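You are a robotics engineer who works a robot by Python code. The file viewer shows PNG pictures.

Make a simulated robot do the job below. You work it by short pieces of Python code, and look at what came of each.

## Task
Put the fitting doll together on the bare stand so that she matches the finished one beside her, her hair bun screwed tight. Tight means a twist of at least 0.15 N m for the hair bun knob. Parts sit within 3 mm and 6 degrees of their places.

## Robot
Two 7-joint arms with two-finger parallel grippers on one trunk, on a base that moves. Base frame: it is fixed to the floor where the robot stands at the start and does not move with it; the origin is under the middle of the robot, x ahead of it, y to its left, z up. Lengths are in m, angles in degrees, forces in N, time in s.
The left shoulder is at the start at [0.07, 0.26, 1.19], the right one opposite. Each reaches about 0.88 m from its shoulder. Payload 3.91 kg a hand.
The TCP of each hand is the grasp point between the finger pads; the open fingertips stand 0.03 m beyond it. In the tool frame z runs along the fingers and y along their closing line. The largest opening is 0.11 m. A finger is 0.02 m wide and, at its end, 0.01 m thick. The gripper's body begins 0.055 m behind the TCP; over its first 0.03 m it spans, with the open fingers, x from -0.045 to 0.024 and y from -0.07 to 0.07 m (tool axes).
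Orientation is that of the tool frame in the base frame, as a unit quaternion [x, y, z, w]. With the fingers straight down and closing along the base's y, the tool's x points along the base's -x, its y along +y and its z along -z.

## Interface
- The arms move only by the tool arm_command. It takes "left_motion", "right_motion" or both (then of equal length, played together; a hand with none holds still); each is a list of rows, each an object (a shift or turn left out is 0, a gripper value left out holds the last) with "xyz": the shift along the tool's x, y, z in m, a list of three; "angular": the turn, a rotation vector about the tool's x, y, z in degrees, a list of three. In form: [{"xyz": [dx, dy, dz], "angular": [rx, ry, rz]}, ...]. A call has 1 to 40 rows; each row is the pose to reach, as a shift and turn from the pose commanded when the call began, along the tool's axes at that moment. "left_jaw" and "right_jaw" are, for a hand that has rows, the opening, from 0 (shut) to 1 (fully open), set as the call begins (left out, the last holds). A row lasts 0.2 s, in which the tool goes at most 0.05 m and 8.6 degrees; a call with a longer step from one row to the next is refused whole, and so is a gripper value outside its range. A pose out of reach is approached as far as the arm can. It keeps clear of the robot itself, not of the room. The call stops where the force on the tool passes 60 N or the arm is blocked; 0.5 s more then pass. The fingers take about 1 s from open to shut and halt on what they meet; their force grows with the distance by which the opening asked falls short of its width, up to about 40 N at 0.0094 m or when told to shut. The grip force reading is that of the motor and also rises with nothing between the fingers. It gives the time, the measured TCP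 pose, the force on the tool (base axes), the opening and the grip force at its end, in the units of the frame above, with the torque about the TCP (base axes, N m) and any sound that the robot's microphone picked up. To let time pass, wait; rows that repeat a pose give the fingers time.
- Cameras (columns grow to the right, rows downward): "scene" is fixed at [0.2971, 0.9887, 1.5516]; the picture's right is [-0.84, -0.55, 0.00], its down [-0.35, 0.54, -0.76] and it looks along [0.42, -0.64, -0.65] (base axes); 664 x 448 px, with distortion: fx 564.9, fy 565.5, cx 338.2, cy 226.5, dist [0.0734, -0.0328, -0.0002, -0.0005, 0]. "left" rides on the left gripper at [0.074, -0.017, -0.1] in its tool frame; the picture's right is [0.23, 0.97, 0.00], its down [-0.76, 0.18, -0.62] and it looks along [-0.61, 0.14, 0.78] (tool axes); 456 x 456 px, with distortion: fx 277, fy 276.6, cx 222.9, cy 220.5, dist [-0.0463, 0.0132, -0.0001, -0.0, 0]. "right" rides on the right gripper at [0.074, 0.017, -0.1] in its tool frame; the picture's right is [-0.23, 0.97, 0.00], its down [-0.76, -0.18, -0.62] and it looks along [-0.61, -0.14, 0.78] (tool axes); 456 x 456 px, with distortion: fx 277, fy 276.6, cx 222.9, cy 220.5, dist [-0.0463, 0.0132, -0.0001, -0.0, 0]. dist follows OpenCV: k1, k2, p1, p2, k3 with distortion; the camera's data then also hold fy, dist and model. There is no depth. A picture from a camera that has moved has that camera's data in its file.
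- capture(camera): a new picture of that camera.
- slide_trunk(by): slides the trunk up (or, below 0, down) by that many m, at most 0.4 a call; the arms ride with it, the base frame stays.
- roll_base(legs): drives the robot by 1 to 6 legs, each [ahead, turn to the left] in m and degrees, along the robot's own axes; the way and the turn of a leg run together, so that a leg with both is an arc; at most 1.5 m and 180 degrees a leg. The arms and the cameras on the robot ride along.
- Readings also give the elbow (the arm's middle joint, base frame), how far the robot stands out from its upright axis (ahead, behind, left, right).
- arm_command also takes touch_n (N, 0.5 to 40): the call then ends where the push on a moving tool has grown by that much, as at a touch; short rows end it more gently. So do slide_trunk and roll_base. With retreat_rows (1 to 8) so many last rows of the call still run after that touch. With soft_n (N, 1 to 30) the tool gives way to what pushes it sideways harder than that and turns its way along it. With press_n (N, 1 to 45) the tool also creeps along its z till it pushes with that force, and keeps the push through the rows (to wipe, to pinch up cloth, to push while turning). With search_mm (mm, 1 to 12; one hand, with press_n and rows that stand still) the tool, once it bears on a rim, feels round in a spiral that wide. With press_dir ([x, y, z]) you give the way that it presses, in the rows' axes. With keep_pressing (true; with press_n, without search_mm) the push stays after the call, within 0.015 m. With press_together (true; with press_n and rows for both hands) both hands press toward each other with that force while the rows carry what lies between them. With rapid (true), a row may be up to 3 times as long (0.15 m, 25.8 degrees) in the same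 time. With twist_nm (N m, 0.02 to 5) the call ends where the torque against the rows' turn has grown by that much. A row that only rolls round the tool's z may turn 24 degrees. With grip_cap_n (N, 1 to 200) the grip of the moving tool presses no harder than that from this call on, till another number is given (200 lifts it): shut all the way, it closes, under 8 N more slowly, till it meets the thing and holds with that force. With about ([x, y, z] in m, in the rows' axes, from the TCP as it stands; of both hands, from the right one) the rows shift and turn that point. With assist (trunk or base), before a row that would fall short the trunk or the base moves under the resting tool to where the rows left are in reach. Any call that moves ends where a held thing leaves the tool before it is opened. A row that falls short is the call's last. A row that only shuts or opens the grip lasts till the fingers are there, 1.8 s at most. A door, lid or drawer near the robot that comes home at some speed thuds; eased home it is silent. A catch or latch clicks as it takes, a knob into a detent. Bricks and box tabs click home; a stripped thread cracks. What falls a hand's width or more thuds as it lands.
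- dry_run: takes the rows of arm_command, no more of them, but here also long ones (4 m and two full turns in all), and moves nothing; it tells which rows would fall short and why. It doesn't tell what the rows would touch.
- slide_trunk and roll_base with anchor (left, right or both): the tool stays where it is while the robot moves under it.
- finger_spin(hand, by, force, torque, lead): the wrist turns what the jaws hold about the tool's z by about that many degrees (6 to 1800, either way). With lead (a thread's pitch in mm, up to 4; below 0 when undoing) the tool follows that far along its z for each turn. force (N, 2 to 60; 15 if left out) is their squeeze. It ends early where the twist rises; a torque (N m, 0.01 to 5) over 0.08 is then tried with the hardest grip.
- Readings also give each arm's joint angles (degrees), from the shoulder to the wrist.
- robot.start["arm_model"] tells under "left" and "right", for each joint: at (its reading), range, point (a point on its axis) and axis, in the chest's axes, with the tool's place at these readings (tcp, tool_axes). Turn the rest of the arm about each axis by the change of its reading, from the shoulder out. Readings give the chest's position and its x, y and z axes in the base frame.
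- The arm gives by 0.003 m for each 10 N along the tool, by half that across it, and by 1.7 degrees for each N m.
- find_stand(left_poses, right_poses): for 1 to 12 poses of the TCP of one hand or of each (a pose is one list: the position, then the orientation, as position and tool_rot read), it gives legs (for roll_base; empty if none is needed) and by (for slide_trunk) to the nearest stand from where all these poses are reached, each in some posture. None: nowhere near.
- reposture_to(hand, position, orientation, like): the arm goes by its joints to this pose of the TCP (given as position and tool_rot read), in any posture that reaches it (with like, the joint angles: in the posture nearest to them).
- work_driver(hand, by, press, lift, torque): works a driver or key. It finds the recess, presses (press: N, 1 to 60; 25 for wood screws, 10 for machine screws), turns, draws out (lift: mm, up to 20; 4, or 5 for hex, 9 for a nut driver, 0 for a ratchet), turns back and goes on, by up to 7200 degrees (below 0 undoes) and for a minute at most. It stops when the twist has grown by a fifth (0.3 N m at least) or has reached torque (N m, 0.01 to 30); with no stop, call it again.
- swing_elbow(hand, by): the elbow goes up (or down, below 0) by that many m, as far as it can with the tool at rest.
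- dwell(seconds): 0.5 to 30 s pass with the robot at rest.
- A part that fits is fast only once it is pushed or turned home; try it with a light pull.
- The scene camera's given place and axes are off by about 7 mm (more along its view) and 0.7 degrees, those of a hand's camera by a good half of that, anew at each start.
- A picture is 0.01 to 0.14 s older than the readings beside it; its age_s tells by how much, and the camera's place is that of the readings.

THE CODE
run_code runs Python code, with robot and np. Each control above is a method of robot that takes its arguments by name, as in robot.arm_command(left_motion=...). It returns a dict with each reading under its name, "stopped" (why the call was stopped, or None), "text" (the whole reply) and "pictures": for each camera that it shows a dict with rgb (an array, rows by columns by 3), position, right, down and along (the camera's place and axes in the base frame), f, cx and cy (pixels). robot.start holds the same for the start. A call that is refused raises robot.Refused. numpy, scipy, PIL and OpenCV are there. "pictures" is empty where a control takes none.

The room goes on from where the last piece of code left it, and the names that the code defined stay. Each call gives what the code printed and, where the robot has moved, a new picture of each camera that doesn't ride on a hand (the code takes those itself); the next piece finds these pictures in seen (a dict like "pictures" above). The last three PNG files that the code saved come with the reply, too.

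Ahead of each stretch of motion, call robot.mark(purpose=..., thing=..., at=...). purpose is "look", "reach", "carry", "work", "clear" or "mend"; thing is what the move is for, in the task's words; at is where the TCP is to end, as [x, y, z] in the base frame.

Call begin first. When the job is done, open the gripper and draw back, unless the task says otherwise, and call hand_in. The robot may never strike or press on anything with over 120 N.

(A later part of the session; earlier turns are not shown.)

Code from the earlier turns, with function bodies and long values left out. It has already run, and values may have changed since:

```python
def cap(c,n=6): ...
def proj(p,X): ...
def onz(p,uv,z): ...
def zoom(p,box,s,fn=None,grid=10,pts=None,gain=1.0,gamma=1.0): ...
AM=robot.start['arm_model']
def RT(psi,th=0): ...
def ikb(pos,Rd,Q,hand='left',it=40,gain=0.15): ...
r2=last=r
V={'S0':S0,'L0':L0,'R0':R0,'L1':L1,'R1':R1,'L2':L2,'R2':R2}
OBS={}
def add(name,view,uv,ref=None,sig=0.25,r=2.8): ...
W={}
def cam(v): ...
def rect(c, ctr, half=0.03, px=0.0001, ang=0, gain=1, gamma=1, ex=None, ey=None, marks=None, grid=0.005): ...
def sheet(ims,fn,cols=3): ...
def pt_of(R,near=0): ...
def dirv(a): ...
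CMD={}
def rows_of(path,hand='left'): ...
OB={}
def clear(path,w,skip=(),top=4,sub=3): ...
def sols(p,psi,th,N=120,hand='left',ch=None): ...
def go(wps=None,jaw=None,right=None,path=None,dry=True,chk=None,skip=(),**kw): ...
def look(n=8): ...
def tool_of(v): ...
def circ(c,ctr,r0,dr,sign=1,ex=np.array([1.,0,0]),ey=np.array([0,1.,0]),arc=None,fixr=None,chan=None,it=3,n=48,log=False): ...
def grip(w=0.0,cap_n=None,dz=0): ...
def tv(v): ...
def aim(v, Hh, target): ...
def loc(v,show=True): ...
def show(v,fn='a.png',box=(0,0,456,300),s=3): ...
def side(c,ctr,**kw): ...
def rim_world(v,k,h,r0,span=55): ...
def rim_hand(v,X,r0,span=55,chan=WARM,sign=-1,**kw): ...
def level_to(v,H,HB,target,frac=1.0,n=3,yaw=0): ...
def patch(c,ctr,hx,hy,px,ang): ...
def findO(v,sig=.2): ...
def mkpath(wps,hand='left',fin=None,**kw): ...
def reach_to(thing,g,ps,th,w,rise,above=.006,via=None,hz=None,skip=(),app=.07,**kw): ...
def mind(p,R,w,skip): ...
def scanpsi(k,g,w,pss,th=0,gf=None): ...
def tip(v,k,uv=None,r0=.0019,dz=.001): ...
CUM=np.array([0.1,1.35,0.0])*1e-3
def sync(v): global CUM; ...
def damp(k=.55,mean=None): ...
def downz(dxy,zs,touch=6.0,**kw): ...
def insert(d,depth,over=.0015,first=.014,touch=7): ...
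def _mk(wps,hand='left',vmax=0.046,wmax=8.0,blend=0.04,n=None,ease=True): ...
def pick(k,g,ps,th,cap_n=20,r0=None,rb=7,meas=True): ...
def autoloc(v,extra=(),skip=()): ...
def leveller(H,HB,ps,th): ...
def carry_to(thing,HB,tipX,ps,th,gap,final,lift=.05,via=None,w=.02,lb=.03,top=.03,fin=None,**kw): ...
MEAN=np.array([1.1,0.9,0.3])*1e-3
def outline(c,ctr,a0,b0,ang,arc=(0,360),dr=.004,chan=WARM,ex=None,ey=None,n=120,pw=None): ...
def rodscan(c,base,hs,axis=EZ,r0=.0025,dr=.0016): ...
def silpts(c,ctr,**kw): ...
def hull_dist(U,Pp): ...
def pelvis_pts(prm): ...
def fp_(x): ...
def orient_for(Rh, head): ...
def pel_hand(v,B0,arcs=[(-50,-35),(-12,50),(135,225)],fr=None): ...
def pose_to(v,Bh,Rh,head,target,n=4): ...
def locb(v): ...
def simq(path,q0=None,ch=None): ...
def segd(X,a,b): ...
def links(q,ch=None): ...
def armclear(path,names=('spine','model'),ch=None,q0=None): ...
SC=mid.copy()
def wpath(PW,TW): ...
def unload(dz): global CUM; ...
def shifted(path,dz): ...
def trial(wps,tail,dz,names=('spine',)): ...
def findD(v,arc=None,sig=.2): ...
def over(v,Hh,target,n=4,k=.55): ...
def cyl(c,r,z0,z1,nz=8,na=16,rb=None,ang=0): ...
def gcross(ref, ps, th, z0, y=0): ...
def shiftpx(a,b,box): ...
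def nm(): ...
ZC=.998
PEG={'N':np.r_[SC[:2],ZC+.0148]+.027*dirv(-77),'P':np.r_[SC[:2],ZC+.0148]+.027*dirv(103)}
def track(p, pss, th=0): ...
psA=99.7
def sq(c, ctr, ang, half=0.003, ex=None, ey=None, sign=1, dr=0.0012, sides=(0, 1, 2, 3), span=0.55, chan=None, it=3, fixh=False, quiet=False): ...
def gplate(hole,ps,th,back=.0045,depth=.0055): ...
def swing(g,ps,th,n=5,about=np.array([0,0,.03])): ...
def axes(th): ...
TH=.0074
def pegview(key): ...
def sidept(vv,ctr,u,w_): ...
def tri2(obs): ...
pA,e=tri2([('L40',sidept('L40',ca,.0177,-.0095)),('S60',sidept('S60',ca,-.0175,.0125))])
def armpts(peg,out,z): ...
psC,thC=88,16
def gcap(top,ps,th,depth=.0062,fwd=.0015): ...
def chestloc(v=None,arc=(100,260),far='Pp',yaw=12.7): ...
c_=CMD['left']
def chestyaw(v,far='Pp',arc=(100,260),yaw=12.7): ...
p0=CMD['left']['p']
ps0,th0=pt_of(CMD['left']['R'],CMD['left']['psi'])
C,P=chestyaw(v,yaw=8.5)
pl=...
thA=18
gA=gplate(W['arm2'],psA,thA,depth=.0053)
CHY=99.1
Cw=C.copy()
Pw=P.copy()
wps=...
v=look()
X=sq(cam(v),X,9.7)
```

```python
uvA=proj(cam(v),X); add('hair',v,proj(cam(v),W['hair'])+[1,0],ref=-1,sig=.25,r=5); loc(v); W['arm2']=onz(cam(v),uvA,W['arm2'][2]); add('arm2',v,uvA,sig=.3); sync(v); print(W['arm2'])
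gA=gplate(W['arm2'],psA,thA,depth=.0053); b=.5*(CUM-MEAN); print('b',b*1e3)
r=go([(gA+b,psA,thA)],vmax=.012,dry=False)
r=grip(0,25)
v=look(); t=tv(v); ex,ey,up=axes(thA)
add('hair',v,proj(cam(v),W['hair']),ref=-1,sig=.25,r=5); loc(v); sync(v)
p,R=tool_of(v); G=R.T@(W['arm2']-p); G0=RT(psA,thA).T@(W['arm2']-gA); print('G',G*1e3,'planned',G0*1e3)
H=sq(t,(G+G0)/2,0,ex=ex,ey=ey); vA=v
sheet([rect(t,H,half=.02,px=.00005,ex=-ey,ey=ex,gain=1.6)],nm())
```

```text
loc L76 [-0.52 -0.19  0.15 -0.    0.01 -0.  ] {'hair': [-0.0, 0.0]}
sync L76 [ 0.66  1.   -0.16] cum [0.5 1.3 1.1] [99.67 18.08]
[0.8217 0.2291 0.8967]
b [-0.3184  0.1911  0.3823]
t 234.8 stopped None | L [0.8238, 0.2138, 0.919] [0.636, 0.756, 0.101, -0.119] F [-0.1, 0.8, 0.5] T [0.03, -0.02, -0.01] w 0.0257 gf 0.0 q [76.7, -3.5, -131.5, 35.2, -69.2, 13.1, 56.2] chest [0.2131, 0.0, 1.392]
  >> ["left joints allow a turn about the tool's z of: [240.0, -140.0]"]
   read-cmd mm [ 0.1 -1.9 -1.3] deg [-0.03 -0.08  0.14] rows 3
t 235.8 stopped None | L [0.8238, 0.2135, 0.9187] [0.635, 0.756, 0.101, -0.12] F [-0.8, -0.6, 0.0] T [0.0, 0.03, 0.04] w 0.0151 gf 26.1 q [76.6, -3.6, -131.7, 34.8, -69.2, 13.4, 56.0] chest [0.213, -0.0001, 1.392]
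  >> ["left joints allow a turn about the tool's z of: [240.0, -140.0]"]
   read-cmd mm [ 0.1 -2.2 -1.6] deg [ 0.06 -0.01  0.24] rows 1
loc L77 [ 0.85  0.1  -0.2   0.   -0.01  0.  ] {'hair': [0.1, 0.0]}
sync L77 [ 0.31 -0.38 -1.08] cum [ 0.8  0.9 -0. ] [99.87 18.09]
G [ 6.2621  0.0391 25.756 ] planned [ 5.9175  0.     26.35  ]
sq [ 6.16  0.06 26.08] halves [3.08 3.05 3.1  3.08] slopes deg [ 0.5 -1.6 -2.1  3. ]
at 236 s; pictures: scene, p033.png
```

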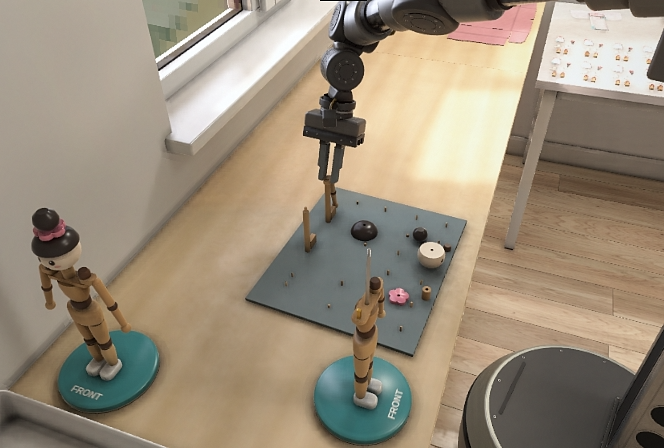

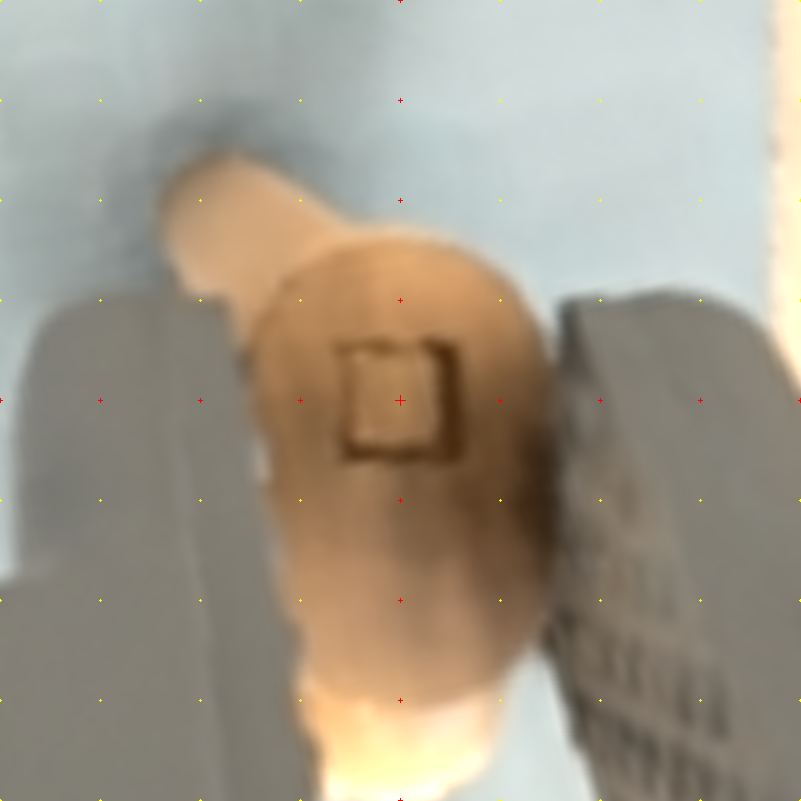

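```python
HB=H-up*TH; OB.pop('arm2',None); PEG['P']=Pw.copy(); psP=CHY-180
p0=CMD['left']['p']; R0=CMD['left']['R']; heldpts=(armpts(W['arm2'],psA-180,W['arm2'][2])-p0)@R0
def heldclear(pl,pts,skip=(),top=3):
    best={}
    for i,(p,R,_) in enumerate(pl):
        X=p+pts@R.T
        for k,Y in OB.items():
            if k in skip: continue
            d=np.sqrt(((X[:,None]-Y[None,::max(1,len(Y)//400)])**2).sum(-1)).min()
            if d<best.get(k,(9,))[0]: best[k]=(d,i)
    print('held clear',[(k,round(v[0]*1e3),v[1]) for k,v in sorted(best.items(),key=lambda kv:kv[1][0])[:top]])
Rf=RT(psP,thA); hov=PEG['P']+[0,0,.004]-Rf@HB+(CUM-MEAN)*[1,1,.5]
wps=[(p0+[0,0,.05],psA,thA,.028),(np.r_[.75,.40,1.06],25,thA,.1),(np.r_[.65,.585,1.085],-55,thA,.07),(hov+[0,0,.028],psP,thA,.024),(hov,psP,thA)]
pl=mkpath(wps); clear(pl,.0155,top=5); heldclear(pl[2:],heldpts,top=5); S=armclear(pl); print(len(pl))
fin=[(hov-[0,0,.0188],Rf,psP)]; clear(fin,.016); print(robot.dry_run(left_motion=rows_of(pl+fin))['text'])
for p,R,q in pl: print(np.round(p,3),round(q),end=' | ')
```

```text
clear: [('chestD', np.float64(7.0), 'tip', 27), ('arm2post', np.float64(11.4), 'tip', 0), ('spine', np.float64(13.7), 'tip', 24), ('capN', np.float64(42.5), 'tip', 27), ('armN', np.float64(44.2), 'tip', 27)]
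held clear [('arm2post', 1, 0), ('chestD', 4, 25), ('spine', 16, 23), ('hips', 29, 25), ('arm1post', 35, 4)]
arm clear {'spine': (62, 'fl', 27), 'model': (214, 'fl', 19)} end q [ 105.   92. -123.   96.  -68.   15. -167.] min margin 5 err 0.0 elbow [0.3  0.64 1.38]
28
clear: [('chestD', np.float64(0.8), 'tip', 0), ('spine', np.float64(20.2), 'tip', 0), ('armN', np.float64(41.3), 'tip', 0), ('capN', np.float64(42.2), 'tip', 0)]
left hand would fall short: row 26, 27, 28, 29 (row 26: joint 7 at its end (1 is at the shoulder); short by 0.001 m and 21.0 degrees; another posture of the arm reaches the last pose; with assist the robot looks for a place from which the rows are in reach)
[0.824 0.215 0.933] 100 | [0.822 0.22  0.963] 98 | [0.814 0.239 0.981] 90 | [0.807 0.258 0.99 ] 82 | [0.799 0.277 1.   ] 75 | [0.791 0.297 1.009] 67 | [0.784 0.316 1.019] 59 | [0.776 0.335 1.028] 51 | [0.768 0.354 1.036] 44 | [0.76  0.372 1.043] 36 | [0.751 0.391 1.049] 28 | [0.742 0.41  1.055] 20 | [0.734 0.428 1.06 ] 13 | [0.724 0.446 1.065] 5 | [0.715 0.464 1.068] -3 | [0.705 0.482 1.071] -11 | [0.696 0.5   1.074] -18 | [0.686 0.518 1.076] -26 | [0.676 0.536 1.078] -34 | [0.664 0.552 1.08 ] -42 | [0.649 0.567 1.081] -49 | [0.63  0.579 1.082] -57 | [0.605 0.587 1.081] -65 | [0.571 0.59  1.078] -73 | [0.545 0.591 1.074] -78 | [0.534 0.592 1.058] -81 | [0.534 0.592 1.049] -81 | [0.534 0.592 1.047] -81 |
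at 236 s; pictures: scene
```

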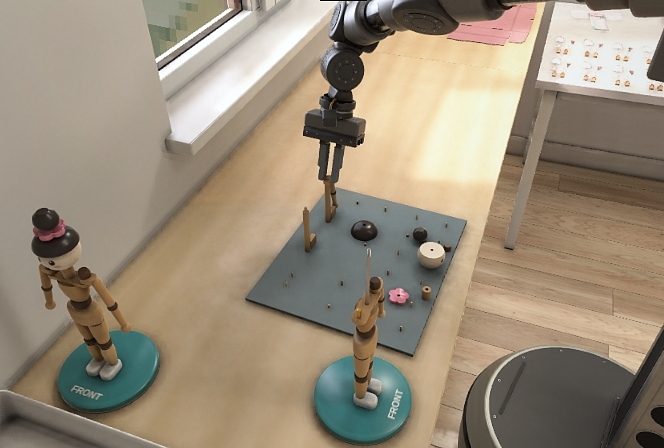

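```python
Q,m,e=sols(hov-[0,0,.018],psP,thA,N=200); print(np.round(Q[:3]),m[:3])
def swivel(q,p,R,ch):
    out=[]
    rg=np.array(AM['left']['range'])
    for s in(-1,1):
        qq=np.array(q,float)
        for k in range(10):
            qq[2]+=s*5; Qn,e,m,el=ikb((p-ch)[None],R[None],qq[None],it=12,gain=0); qq=Qn[0].copy(); out.append((np.round(qq).astype(int).tolist(),round(e[0]*1e3,1),np.round(el[0]+ch,2).tolist()))
    return sorted(out,key=lambda o:o[0][2])
for o in swivel(S[-1][0],hov-[0,0,.018],Rf,np.array(last['chest position']))[::2]: print(o)
def tryp(wps,tail=.0188):
    pl=mkpath(wps); t=robot.dry_run(left_motion=rows_of(pl+[(pl[-1][0]-[0,0,tail],pl[-1][1],0)]))['text']; print(len(pl),t[:140]); return pl
for ps_ in(-77,-73,-69):
    print(ps_,end=' '); tryp([(p0+[0,0,.05],psA,thA,.028),(np.r_[.75,.40,1.06],25,thA,.1),(np.r_[.65,.585,1.085],-55,thA,.07),(hov+[0,0,.028],ps_,thA,.024),(hov,ps_,thA)])
```

```text
[[ -40.  116.  -25.   99.  -11.   26. -147.]
 [ -40.  116.  -25.   99.  -11.   26. -147.]
 [ -40.  116.  -25.   99.  -11.   26. -147.]] [25.4279 25.4154 25.2518]
([125, 92, -147, 95, -64, 15, -167], np.float64(0.0), [0.3, 0.64, 1.37])
([123, 91, -145, 95, -64, 15, -167], np.float64(0.0), [0.3, 0.64, 1.38])
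([118, 91, -140, 95, -64, 15, -167], np.float64(0.0), [0.3, 0.64, 1.38])
([113, 91, -135, 95, -63, 15, -167], np.float64(0.0), [0.3, 0.64, 1.38])
([108, 91, -131, 95, -63, 15, -167], np.float64(0.0), [0.3, 0.64, 1.38])
([100, 91, -124, 95, -63, 15, -167], np.float64(0.0), [0.3, 0.64, 1.38])
([95, 91, -119, 95, -63, 16, -167], np.float64(0.0), [0.3, 0.64, 1.38])
([90, 91, -114, 95, -63, 16, -167], np.float64(0.0), [0.3, 0.64, 1.38])
([85, 91, -109, 95, -62, 16, -167], np.float64(0.0), [0.31, 0.64, 1.38])
([80, 91, -104, 95, -62, 16, -167], np.float64(0.0), [0.31, 0.64, 1.38])
-77 27 every row is in reach
-73 27 every row is in reach
-69 27 every row is in reach
at 236 s; pictures: scene
```

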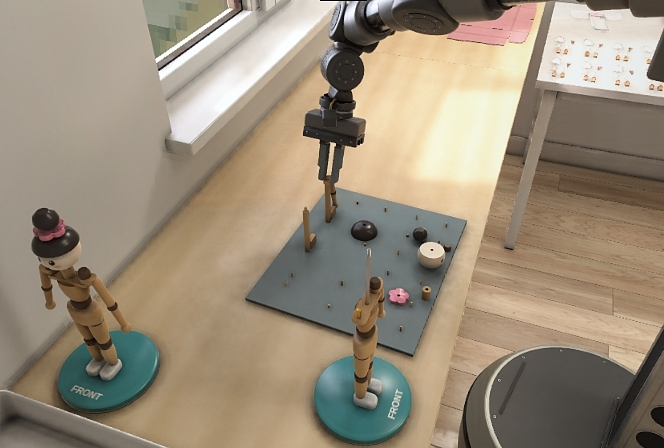

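```python
for ps_ in(-80,-79,-78):
    print(ps_,end=' '); tryp([(p0+[0,0,.05],psA,thA,.028),(np.r_[.75,.40,1.06],25,thA,.1),(np.r_[.65,.585,1.085],-55,thA,.07),(hov+[0,0,.028],ps_,thA,.024),(hov,ps_,thA)])
psP=-77.5; Rf=RT(psP,thA); hov=PEG['P']+[0,0,.004]-Rf@HB+(CUM-MEAN)*[1,1,.5]
pl=tryp([(p0+[0,0,.05],psA,thA,.028),(np.r_[.75,.40,1.06],25,thA,.1),(np.r_[.65,.59,1.085],-55,thA,.07),(hov+[0,.003,.028],psP,thA,.024),(hov,psP,thA)])
robot.mark(purpose='carry',thing='arm',at=(hov-[0,0,.0188]).tolist())
r=go(path=pl,chk=.0155)
v=look(); findD(v); findO(v); loc(v)
zoom(V[v],(140,30,350,240),5,nm(),grid=20,pts=proj(cam(v),[PEG['P'],Cw,W['st']]))
t=tv(v); p,R=tool_of(v); gap=(p+R@HB)[2]-PEG['P'][2]; Pt=R.T@(PEG['P']-p); print('gap',gap*1e3,'aim',aim(v,HB,PEG['P'])*1e3)
sheet([rect(t,H,half=.008,px=.000025,ex=-ey,ey=ex,gain=2,grid=.001),rect(t,H-up*(TH+gap),half=.008,px=.000025,ex=-ey,ey=ex,gain=2,grid=.001,marks=[Pt])],nm())
```

```text
-80 28 every row is in reach
-79 27 every row is in reach
-78 27 every row is in reach
27 every row is in reach
clear: [('chestD', np.float64(6.9), 'tip', 26), ('arm2post', np.float64(11.8), 'tip', 0), ('spine', np.float64(15.9), 'tip', 23), ('capN', np.float64(42.6), 'tip', 26)]
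t 241.6 stopped None | L [0.5325, 0.5898, 1.0462] [0.771, -0.617, 0.12, 0.099] F [-0.4, -0.3, -0.4] T [-0.01, -0.02, 0.01] w 0.0151 gf 25.0 q [107.7, 93.1, -126.0, 97.4, -66.9, 13.9, -163.0] chest [0.2134, 0.0004, 1.3939]
  >> ["left joints allow a turn about the tool's z of: [10.0, -330.0]"]
   read-cmd mm [-0.6 -2.2 -0.7] deg [0.04 0.28 0.12] rows 27
disc L78 32 [ 0.12 -0.76  0.  ] r 74.50 e 0.05
O match 0.35 loc L78 [-0.1   0.6  -0.01  0.02  0.   -0.  ] {'disc': [-0.0, 0.0]}
gap 2.5407124425729233 aim [ 0.5376  0.0622 -2.5407]
at 242 s; pictures: scene, p034.png, p035.png
```

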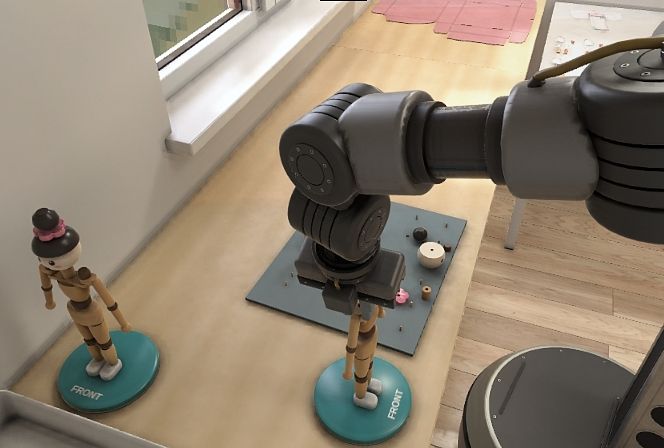

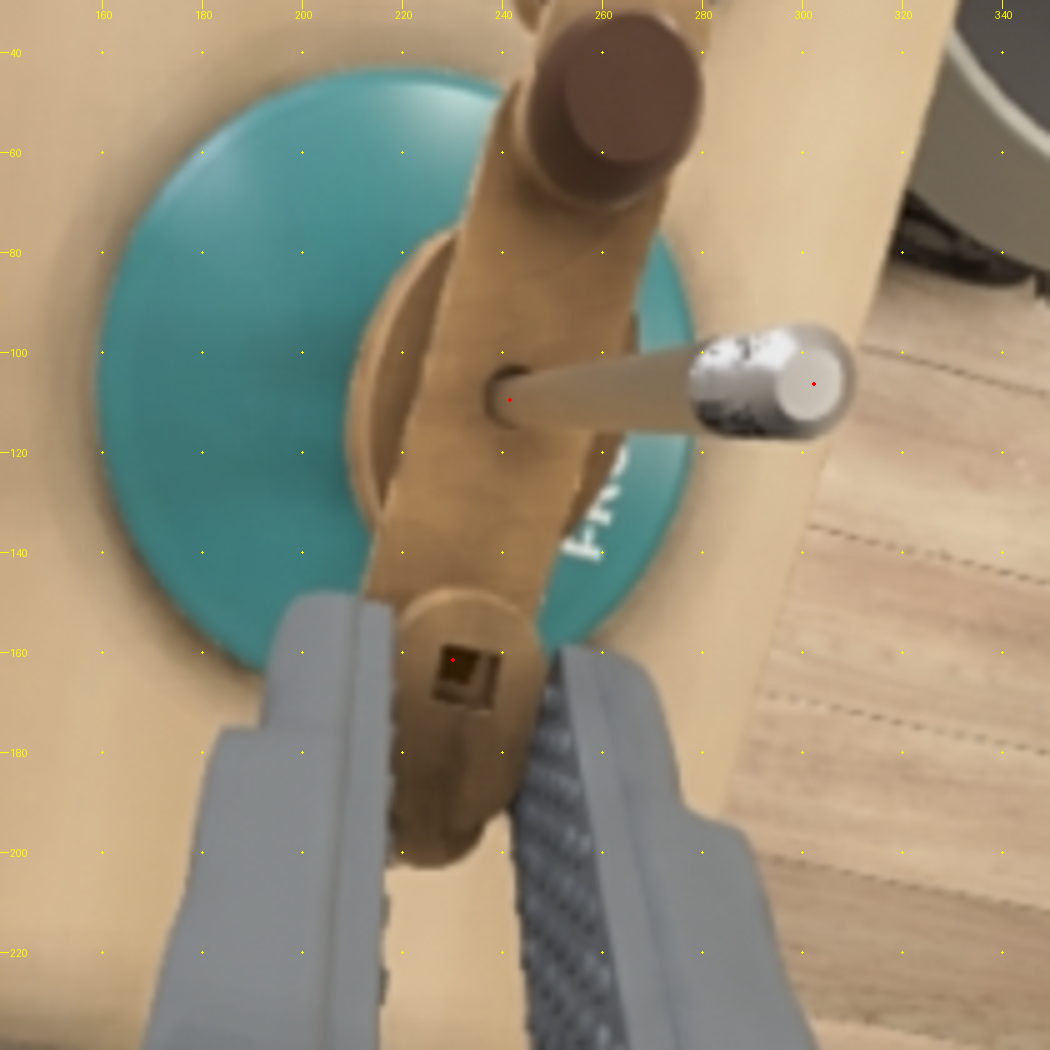

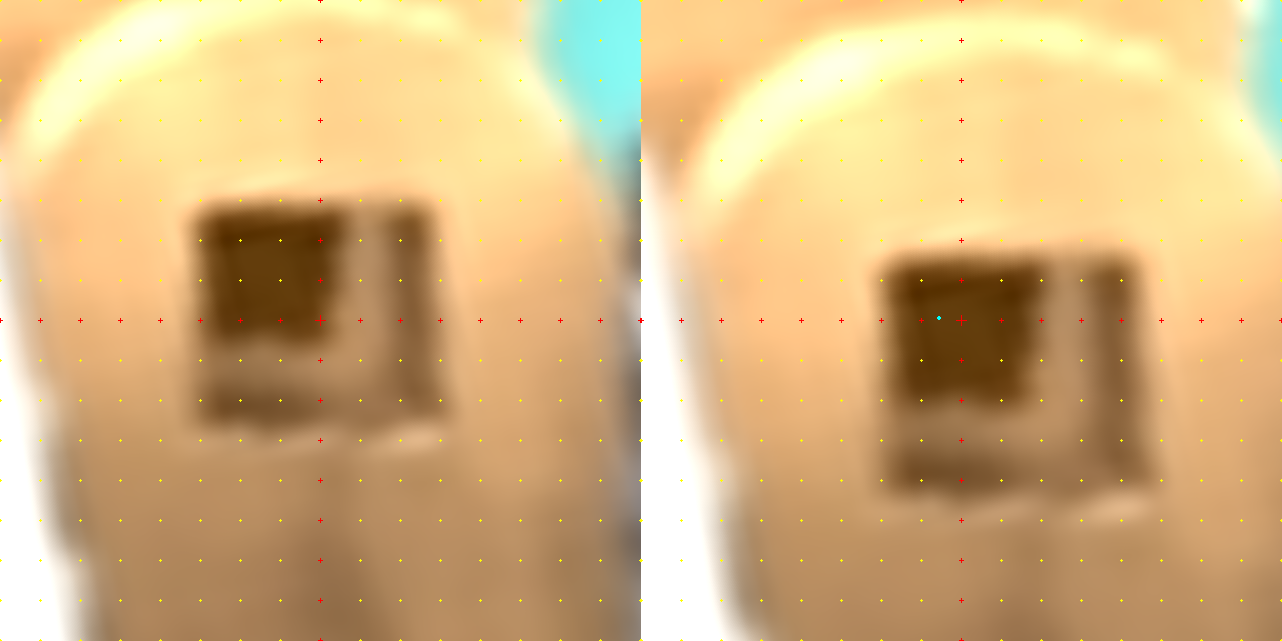

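```python
c=cam(v); X,r_,e=circ(c,W['st'],.00143,.0007,sign=-1,fixr=.00143); add('st',v,proj(c,X),sig=.4); loc(v); sync(v)
p,R=tool_of(v); PEG['P']=p+R@(H-up*(TH+gap)+.00065*ey+.00022*ex); PEG['P'][2]=1.0128; print(PEG['P']-Pw)
d=aim(v,HB,PEG['P']+[0,0,.001]); print('aim',d*1e3,'damp',damp()*1e3)
c_=CMD['left']; r=go(path=[(c_['p']+d+damp(.5),c_['R'],c_['psi'])],dry=False)
def pegview(key):
    v=look(); findD(v); loc(v,False); c=cam(v); X,r_,e=circ(c,W['st'],.00143,.0007,sign=-1,fixr=.00143); add('st',v,proj(c,X),sig=.4); loc(v); sync(v)
    t=tv(v); p,R=tool_of(v); gap=(p+R@HB)[2]-PEG[key][2]; Pt=R.T@(PEG[key]-p); print('gap',gap*1e3,'aim',aim(v,HB,PEG[key])*1e3)
    sheet([rect(t,HB,half=.008,px=.000025,ex=-ey,ey=ex,gain=2,grid=.001),rect(t,H-up*(TH+gap),half=.008,px=.000025,ex=-ey,ey=ex,gain=2,grid=.001,marks=[Pt])],nm()); return v
v=pegview('P')
```

```text
loc L78 [-0.2   0.49  0.19  0.03 -0.01 -0.  ] {'st': [0.0, -0.0], 'disc': [-0.1, 0.1]}
sync L78 [-0.31 -0.18 -1.09] cum [ 0.5  0.7 -1.1] [-77.37  17.95]
[ 0.0001 -0.0002  0.    ]
aim [ 0.6818 -0.0706 -1.7388] damp [-0.351 -0.097  0.   ]
t 242.0 stopped None | L [0.5327, 0.5897, 1.0448] [0.771, -0.617, 0.12, 0.099] F [-0.9, -0.8, -0.3] T [0.01, -0.01, 0.01] w 0.0151 gf 24.8 q [107.6, 93.1, -126.1, 97.3, -66.6, 13.9, -163.0] chest [0.2134, 0.0006, 1.3929]
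  >> ["left joints allow a turn about the tool's z of: [10.0, -330.0]"]
   read-cmd mm [-0.4 -1.9  0.7] deg [0.04 0.28 0.12] rows 1
disc L79 31 [-1.22  0.5   0.  ] r 74.63 e 0.05
loc L79 [ 0.59 -0.    0.1  -0.04 -0.06  0.  ] {'st': [0.0, 0.1], 'disc': [-0.1, -0.2]}
sync L79 [0.04 0.45 1.01] cum [ 0.5  1.2 -0.1] [-77.34  17.89]
gap 2.0003520200151392 aim [ 0.3109 -0.3908 -2.0004]
at 242 s; pictures: scene, p036.png
```

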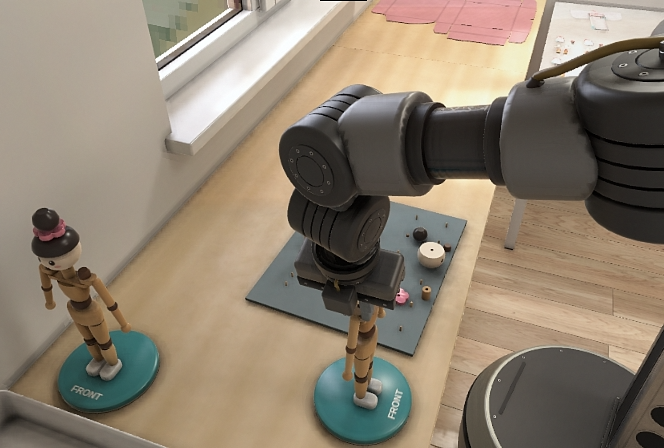

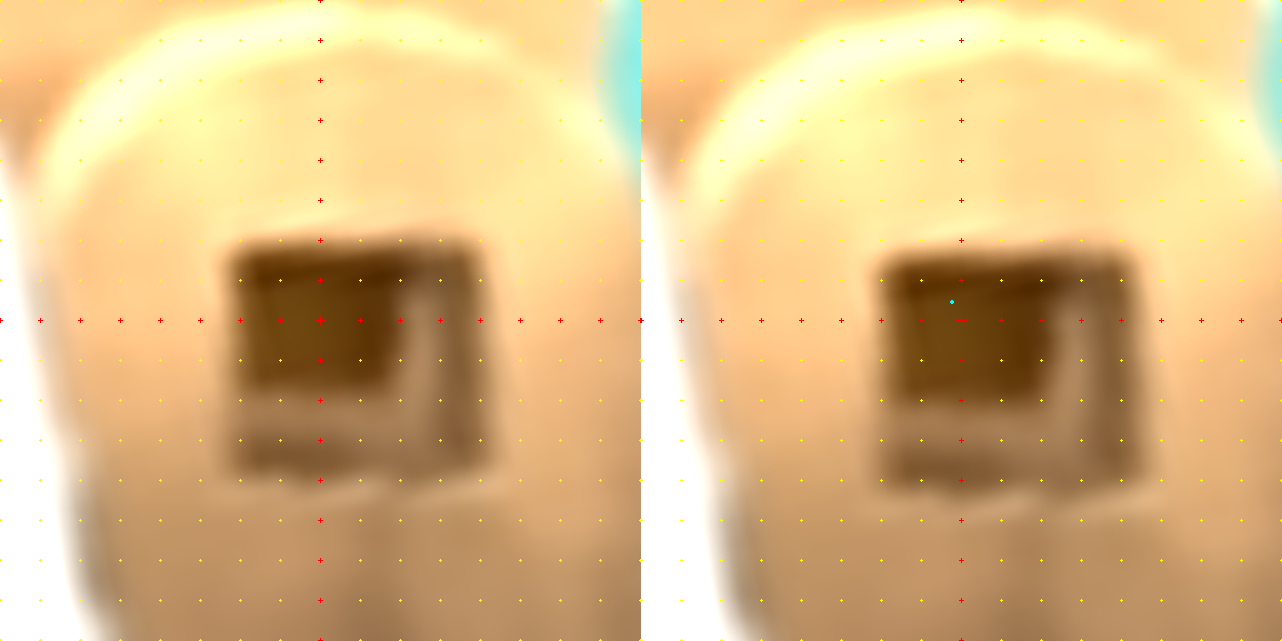

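```python
d=(.00022*dirv(13)+.00033*dirv(-77))+damp(.15); gap=.002
PF=np.r_[W['st'][:2],0]+.0268*dirv(103.1); sh=(PF-PEG['P'])*[1,1,0]; sh=(sh@dirv(13))*dirv(13); sh=sh*(1+.0004/np.linalg.norm(sh)); print(d*1e3,sh*1e3)
c_=CMD['left']; zs=[.0008,.0018,.0028,.0045,.007,.010,.0128,.0148,.0156]; fs=[0,0,0,0,.15,.5,.85,1,1]
pl=[(c_['p']+d+sh*f-[0,0,z],c_['R'],c_['psi']) for z,f in zip(zs,fs)]
r=go(path=pl,dry=False,touch_n=5)
def yawN(v):
    findD(v); loc(v,False); c=cam(v); X,r_,e=circ(c,W['st'],.00143,.0009,sign=-1,fixr=.00143)
    if e<.06: add('st',v,proj(c,X),sig=.4)
    loc(v); c=cam(v)
    C,r_,e=circ(c,Cw,.0031,.0012,arc=[(-90,80)],fixr=.00315)
    K=np.r_[W['st'][:2],1.0158]+.027*dirv(-79); K,r2,e2=circ(c,K,.006,.002,sign=0,arc=[(-30,120)],fixr=.006); K,r2,e2=circ(c,K,.006,.0008,sign=0,arc=[(-30,120)],fixr=.006)
    print('hole',np.round((C-W['st'])[:2]*1e3,2),'cap',np.round(K,4),round(e2,2),'yaw',np.degrees(np.arctan2(*(C-K)[1::-1])).round(2),'dist',np.linalg.norm((K-C)[:2]).round(5)); return C,K
print('before:'); yawN(v)
v=look(); C,K=yawN(v); p,R=tool_of(v); print('plate bottom above chest',((p+R@HB)[2]-ZC)*1e3)
zoom(V[v],(140,10,350,240),5,nm(),grid=20,pts=proj(cam(v),[C,K,W['st']]))
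sheet([rect(cam(v),np.r_[SC[:2],ZC],half=.045,px=.0001,ang=13.1)],nm())
```

```text
[ 0.1991 -0.2304  0.    ] [-2.5837 -0.5965 -0.    ]
t 244.1 stopped None | L [0.5305, 0.5901, 1.0302] [0.771, -0.617, 0.119, 0.098] F [0.7, -0.7, 0.1] T [0.01, 0.01, 0.03] w 0.0151 gf 25.0 q [105.6, 92.6, -127.7, 96.8, -63.0, 13.9, -163.1] chest [0.2134, 0.0006, 1.3929]
  >> ["left joints allow a turn about the tool's z of: [0.0, -330.0]"]
   read-cmd mm [-0.3 -1.1  0.7] deg [0.2  0.29 0.12] rows 9
before:
disc L79 32 [-0.23  0.2   0.  ] r 74.66 e 0.05
loc L79 [ 0.59 -0.01  0.1  -0.04 -0.06  0.  ] {'st': [0.0, 0.1], 'disc': [-0.1, -0.2]}
hole [ 0.3  -0.56] cap [0.5468 0.5254 1.0158] 0.1 yaw 103.52 dist 0.02682
disc L80 32 [0.38 0.34 0.  ] r 74.60 e 0.05
loc L80 [-0.9  -0.05  0.8  -0.03 -0.06 -0.  ] {'st': [0.1, 0.1], 'disc': [-0.1, -0.2]}
hole [ 0.01 -0.25] cap [0.5459 0.5248 1.0158] 0.03 yaw 101.89 dist 0.02751
plate bottom above chest 3.1872586300540906
at 244 s; pictures: scene, p037.png, p038.png
```

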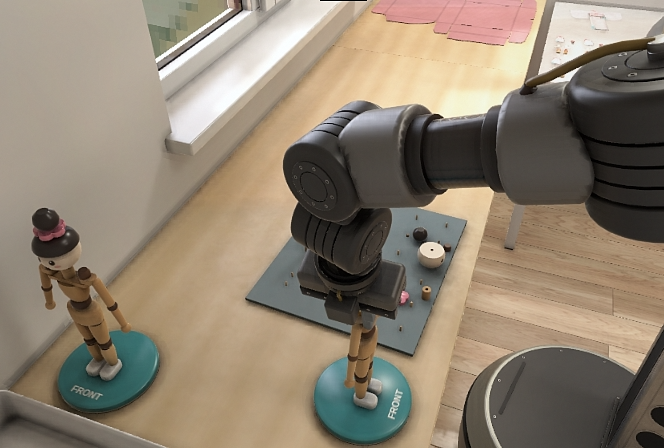

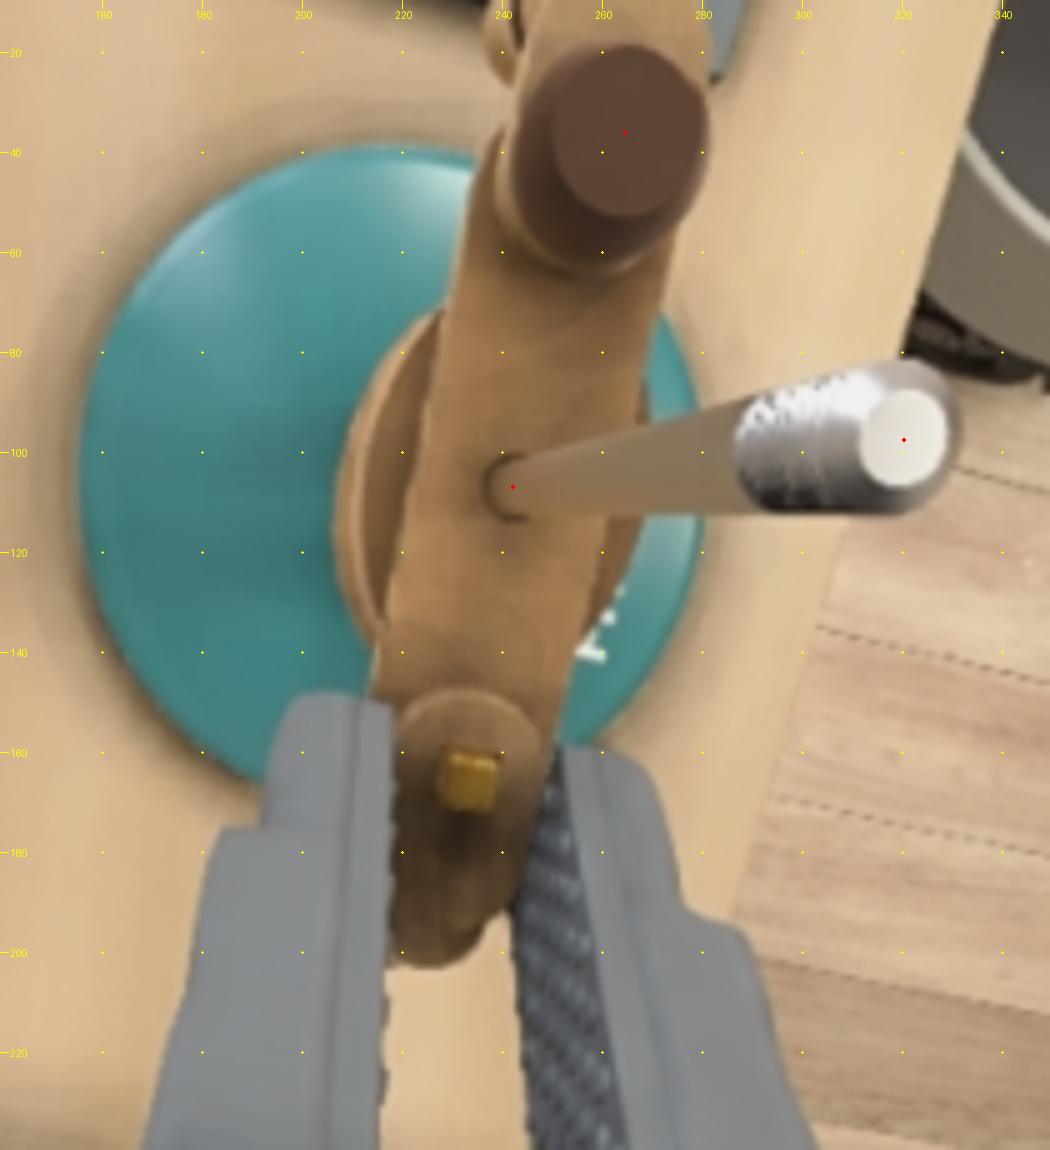

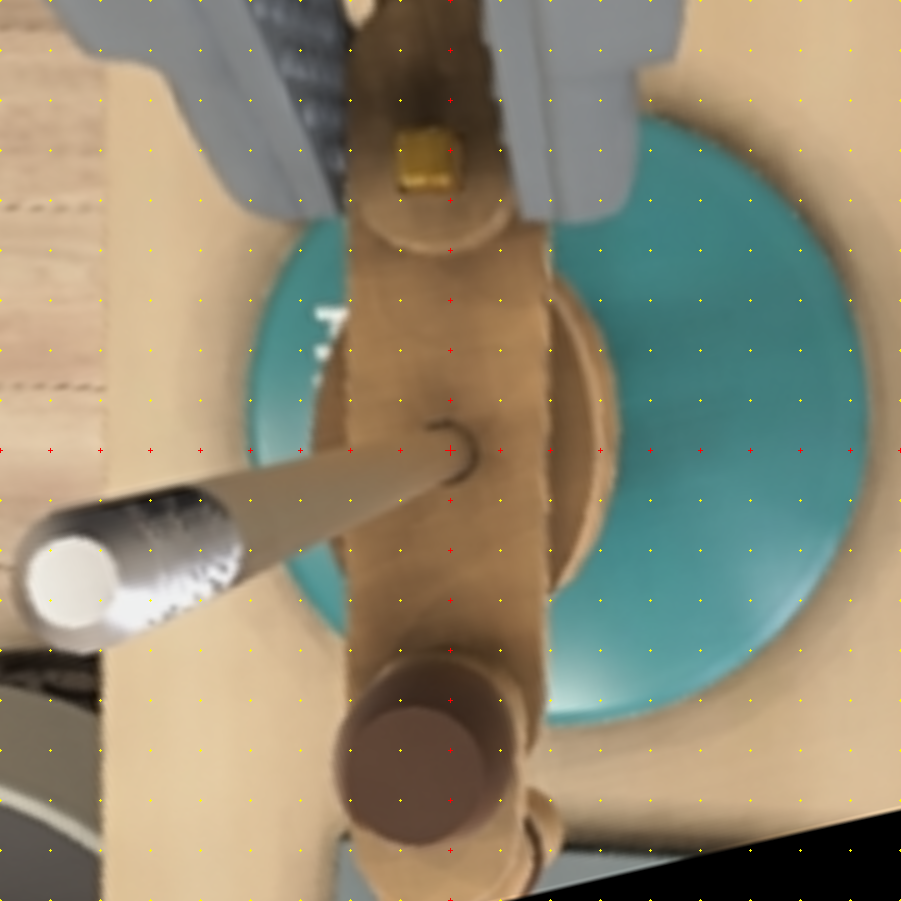

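```python
sync(v); c_=CMD['left']; r=go(path=[(c_['p']-[0,0,.0013],c_['R'],c_['psi'])],dry=False)
robot.mark(purpose='clear',thing='arm',at=(CMD['left']['p']+[0,0,.05]).tolist()); r=grip(.024,dz=.001)
vP=look(); C,K=yawN(vP); c=cam(vP)
PEG['P']=sq(c,np.r_[W['st'][:2],1.0128]+.027*dirv(103),13,half=.0025,sign=-1,dr=.0012,chan=[1,1,-2.5]); print('yaw',np.degrees(np.arctan2(*(PEG['P']-C)[1::-1])),np.linalg.norm((PEG['P']-C)[:2]))
sheet([rect(cam(vP),np.r_[SC[:2],ZC],half=.045,px=.0001,ang=13.1)],nm())
OB['armP']=armpts(PEG['P'],103,ZC+TH); W['capA'][2]=.7987
scanpsi('capA',None,.023,range(-40,50,10),th=thC,gf=lambda ps:gcap(W['capA'],ps,thC,depth=.0065))
```

```text
sync L80 [-0.22  0.8   1.98] cum [0.3 2.  1.9] [-77.33  17.93]
t 244.6 stopped None | L [0.5301, 0.5909, 1.0302] [0.771, -0.617, 0.121, 0.098] F [-0.8, 0.1, 2.3] T [-0.06, 0.01, 0.02] w 0.0151 gf 25.1 q [105.4, 92.5, -127.9, 96.7, -62.6, 14.0, -163.1] chest [0.2132, 0.0004, 1.393]
  >> ["left joints allow a turn about the tool's z of: [0.0, -330.0]"]
   read-cmd mm [-0.5 -1.1 -0. ] deg [0.05 0.12 0.15] rows 1
t 245.3 stopped None | L [0.531, 0.5888, 1.0294] [0.771, -0.617, 0.121, 0.098] F [0.2, -0.4, -0.1] T [0.01, 0.0, 0.0] w 0.0244 gf 0.1 q [105.3, 92.4, -127.9, 96.8, -62.5, 14.0, -163.0] chest [0.2134, 0.0006, 1.3929]
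  >> ["left joints allow a turn about the tool's z of: [10.0, -330.0]"]
   read-cmd mm [ 0.4 -3.2 -1.8] deg [0.05 0.12 0.15] rows 1
disc L81 30 [ 0.42 -0.1   0.  ] r 74.58 e 0.05
loc L81 [-0.87  0.41  0.56 -0.03 -0.05 -0.  ] {'st': [0.1, 0.1], 'disc': [-0.1, -0.2]}
hole [0.15 0.11] cap [0.5461 0.5255 1.0158] 0.04 yaw 102.11 dist 0.02723
sq [ 534.07  578.39 1012.8 ] halves [2.55 2.7  2.55 2.7 ] slopes deg [  4.8   2.2   1.7 -13.8]
yaw 103.40830993701042 0.02702744098877986
capA [(-40, -2, 'head'), (-30, 0, 'head'), (-20, 2, 'head'), (-10, 3, 'head'), (0, 3, 'head'), (10, 3, 'head'), (20, 4, 'pegA'), (30, 2, 'pegA'), (40, 0, 'pegA')]
at 245 s; pictures: scene, p039.png
```

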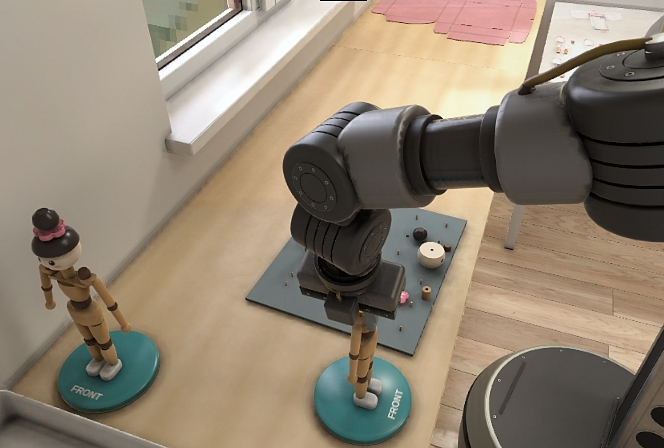

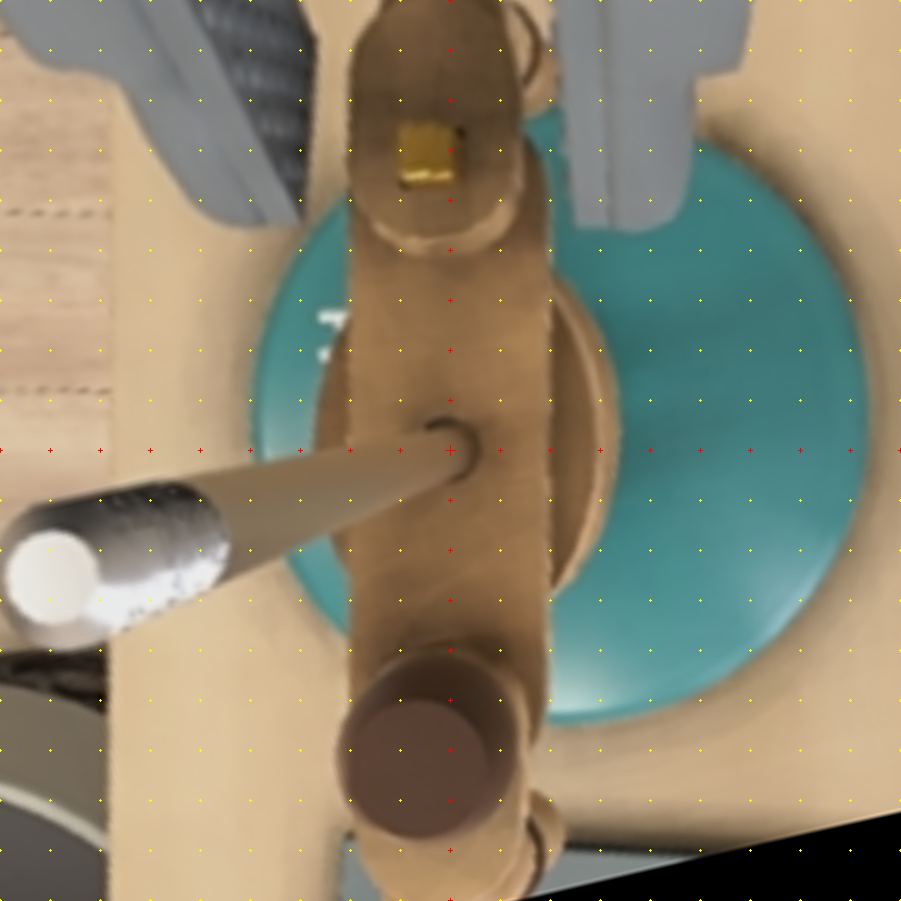

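```python
psC=12; gC=gcap(W['capA'],psC,thC,depth=.0065); p0=CMD['left']['p']
wps=[(p0+[0,.003,.05],psP,thA,.028),(np.r_[.625,.575,1.085],-62,thA,.06),(np.r_[.62,.30,1.0],-10,thC,.12),(gC+[0,-.003,.09],psC,thC,.06),(gC+[0,-.002,.024],psC,thC)]
pl=mkpath(wps); clear(pl,.023,top=7); S=armclear(pl+[(gC,RT(psC,thC),psC)]); print(len(pl)); t_=robot.dry_run(left_motion=rows_of(pl+[(gC,RT(psC,thC),psC)]))['text']; print(t_)
if 'every row' in t_:
    robot.mark(purpose='reach',thing='shoulder cap',at=gC.tolist()); r=go(path=pl,jaw=.023,dry=False)
    v=look(); autoloc(v); zoom(V[v],(40,0,400,280),4,nm(),grid=20,pts=proj(cam(v),[W['capA'],W['head'],W['bun'],pA]))
    V['S82']=cap('scene',8); zoom(V['S82'],(320,240,420,420),6,nm())
```

```text
clear: [('head', np.float64(7.5), 'tip', 17), ('chestD', np.float64(9.5), 'tip', 0), ('armP', np.float64(9.6), 'tip', 0), ('spine', np.float64(11.3), 'tip', 2), ('capA', np.float64(16.2), 'tip', 17), ('pegs', np.float64(20.5), 'tip', 17), ('pegA', np.float64(22.6), 'tip', 17)]
arm clear {'spine': (60, 'fl', 5), 'model': (240, 'fl', 3)} end q [  61.   18. -125.  104.  -53.  -53.    5.] min margin 8 err 0.0 elbow [0.6  0.35 1.2 ]
18
every row is in reach
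t 249.4 stopped None | L [0.5675, 0.1686, 0.8438] [0.985, 0.105, 0.14, -0.013] F [-0.1, 1.1, -0.3] T [0.01, 0.02, -0.02] w 0.0233 gf 0.0 q [63.8, 17.3, -124.4, 108.1, -59.6, -52.2, 12.1] chest [0.2146, 0.0006, 1.3909]
  >> ["left joints allow a turn about the tool's z of: [190.0, -180.0]"]
   read-cmd mm [ 1.  -1.2 -1.7] deg [-0.18 -0.2   0.14] rows 18
loc L82 [ 0.33 -0.11 -0.07 -0.   -0.   -0.  ] {'head': [0.0, -0.0]}
sync L82 [ 0.99  0.38 -2.76] cum [ 1.3  2.4 -0.9] [12.04 16.07]
at 249 s; pictures: scene, p040.png, p041.png
```

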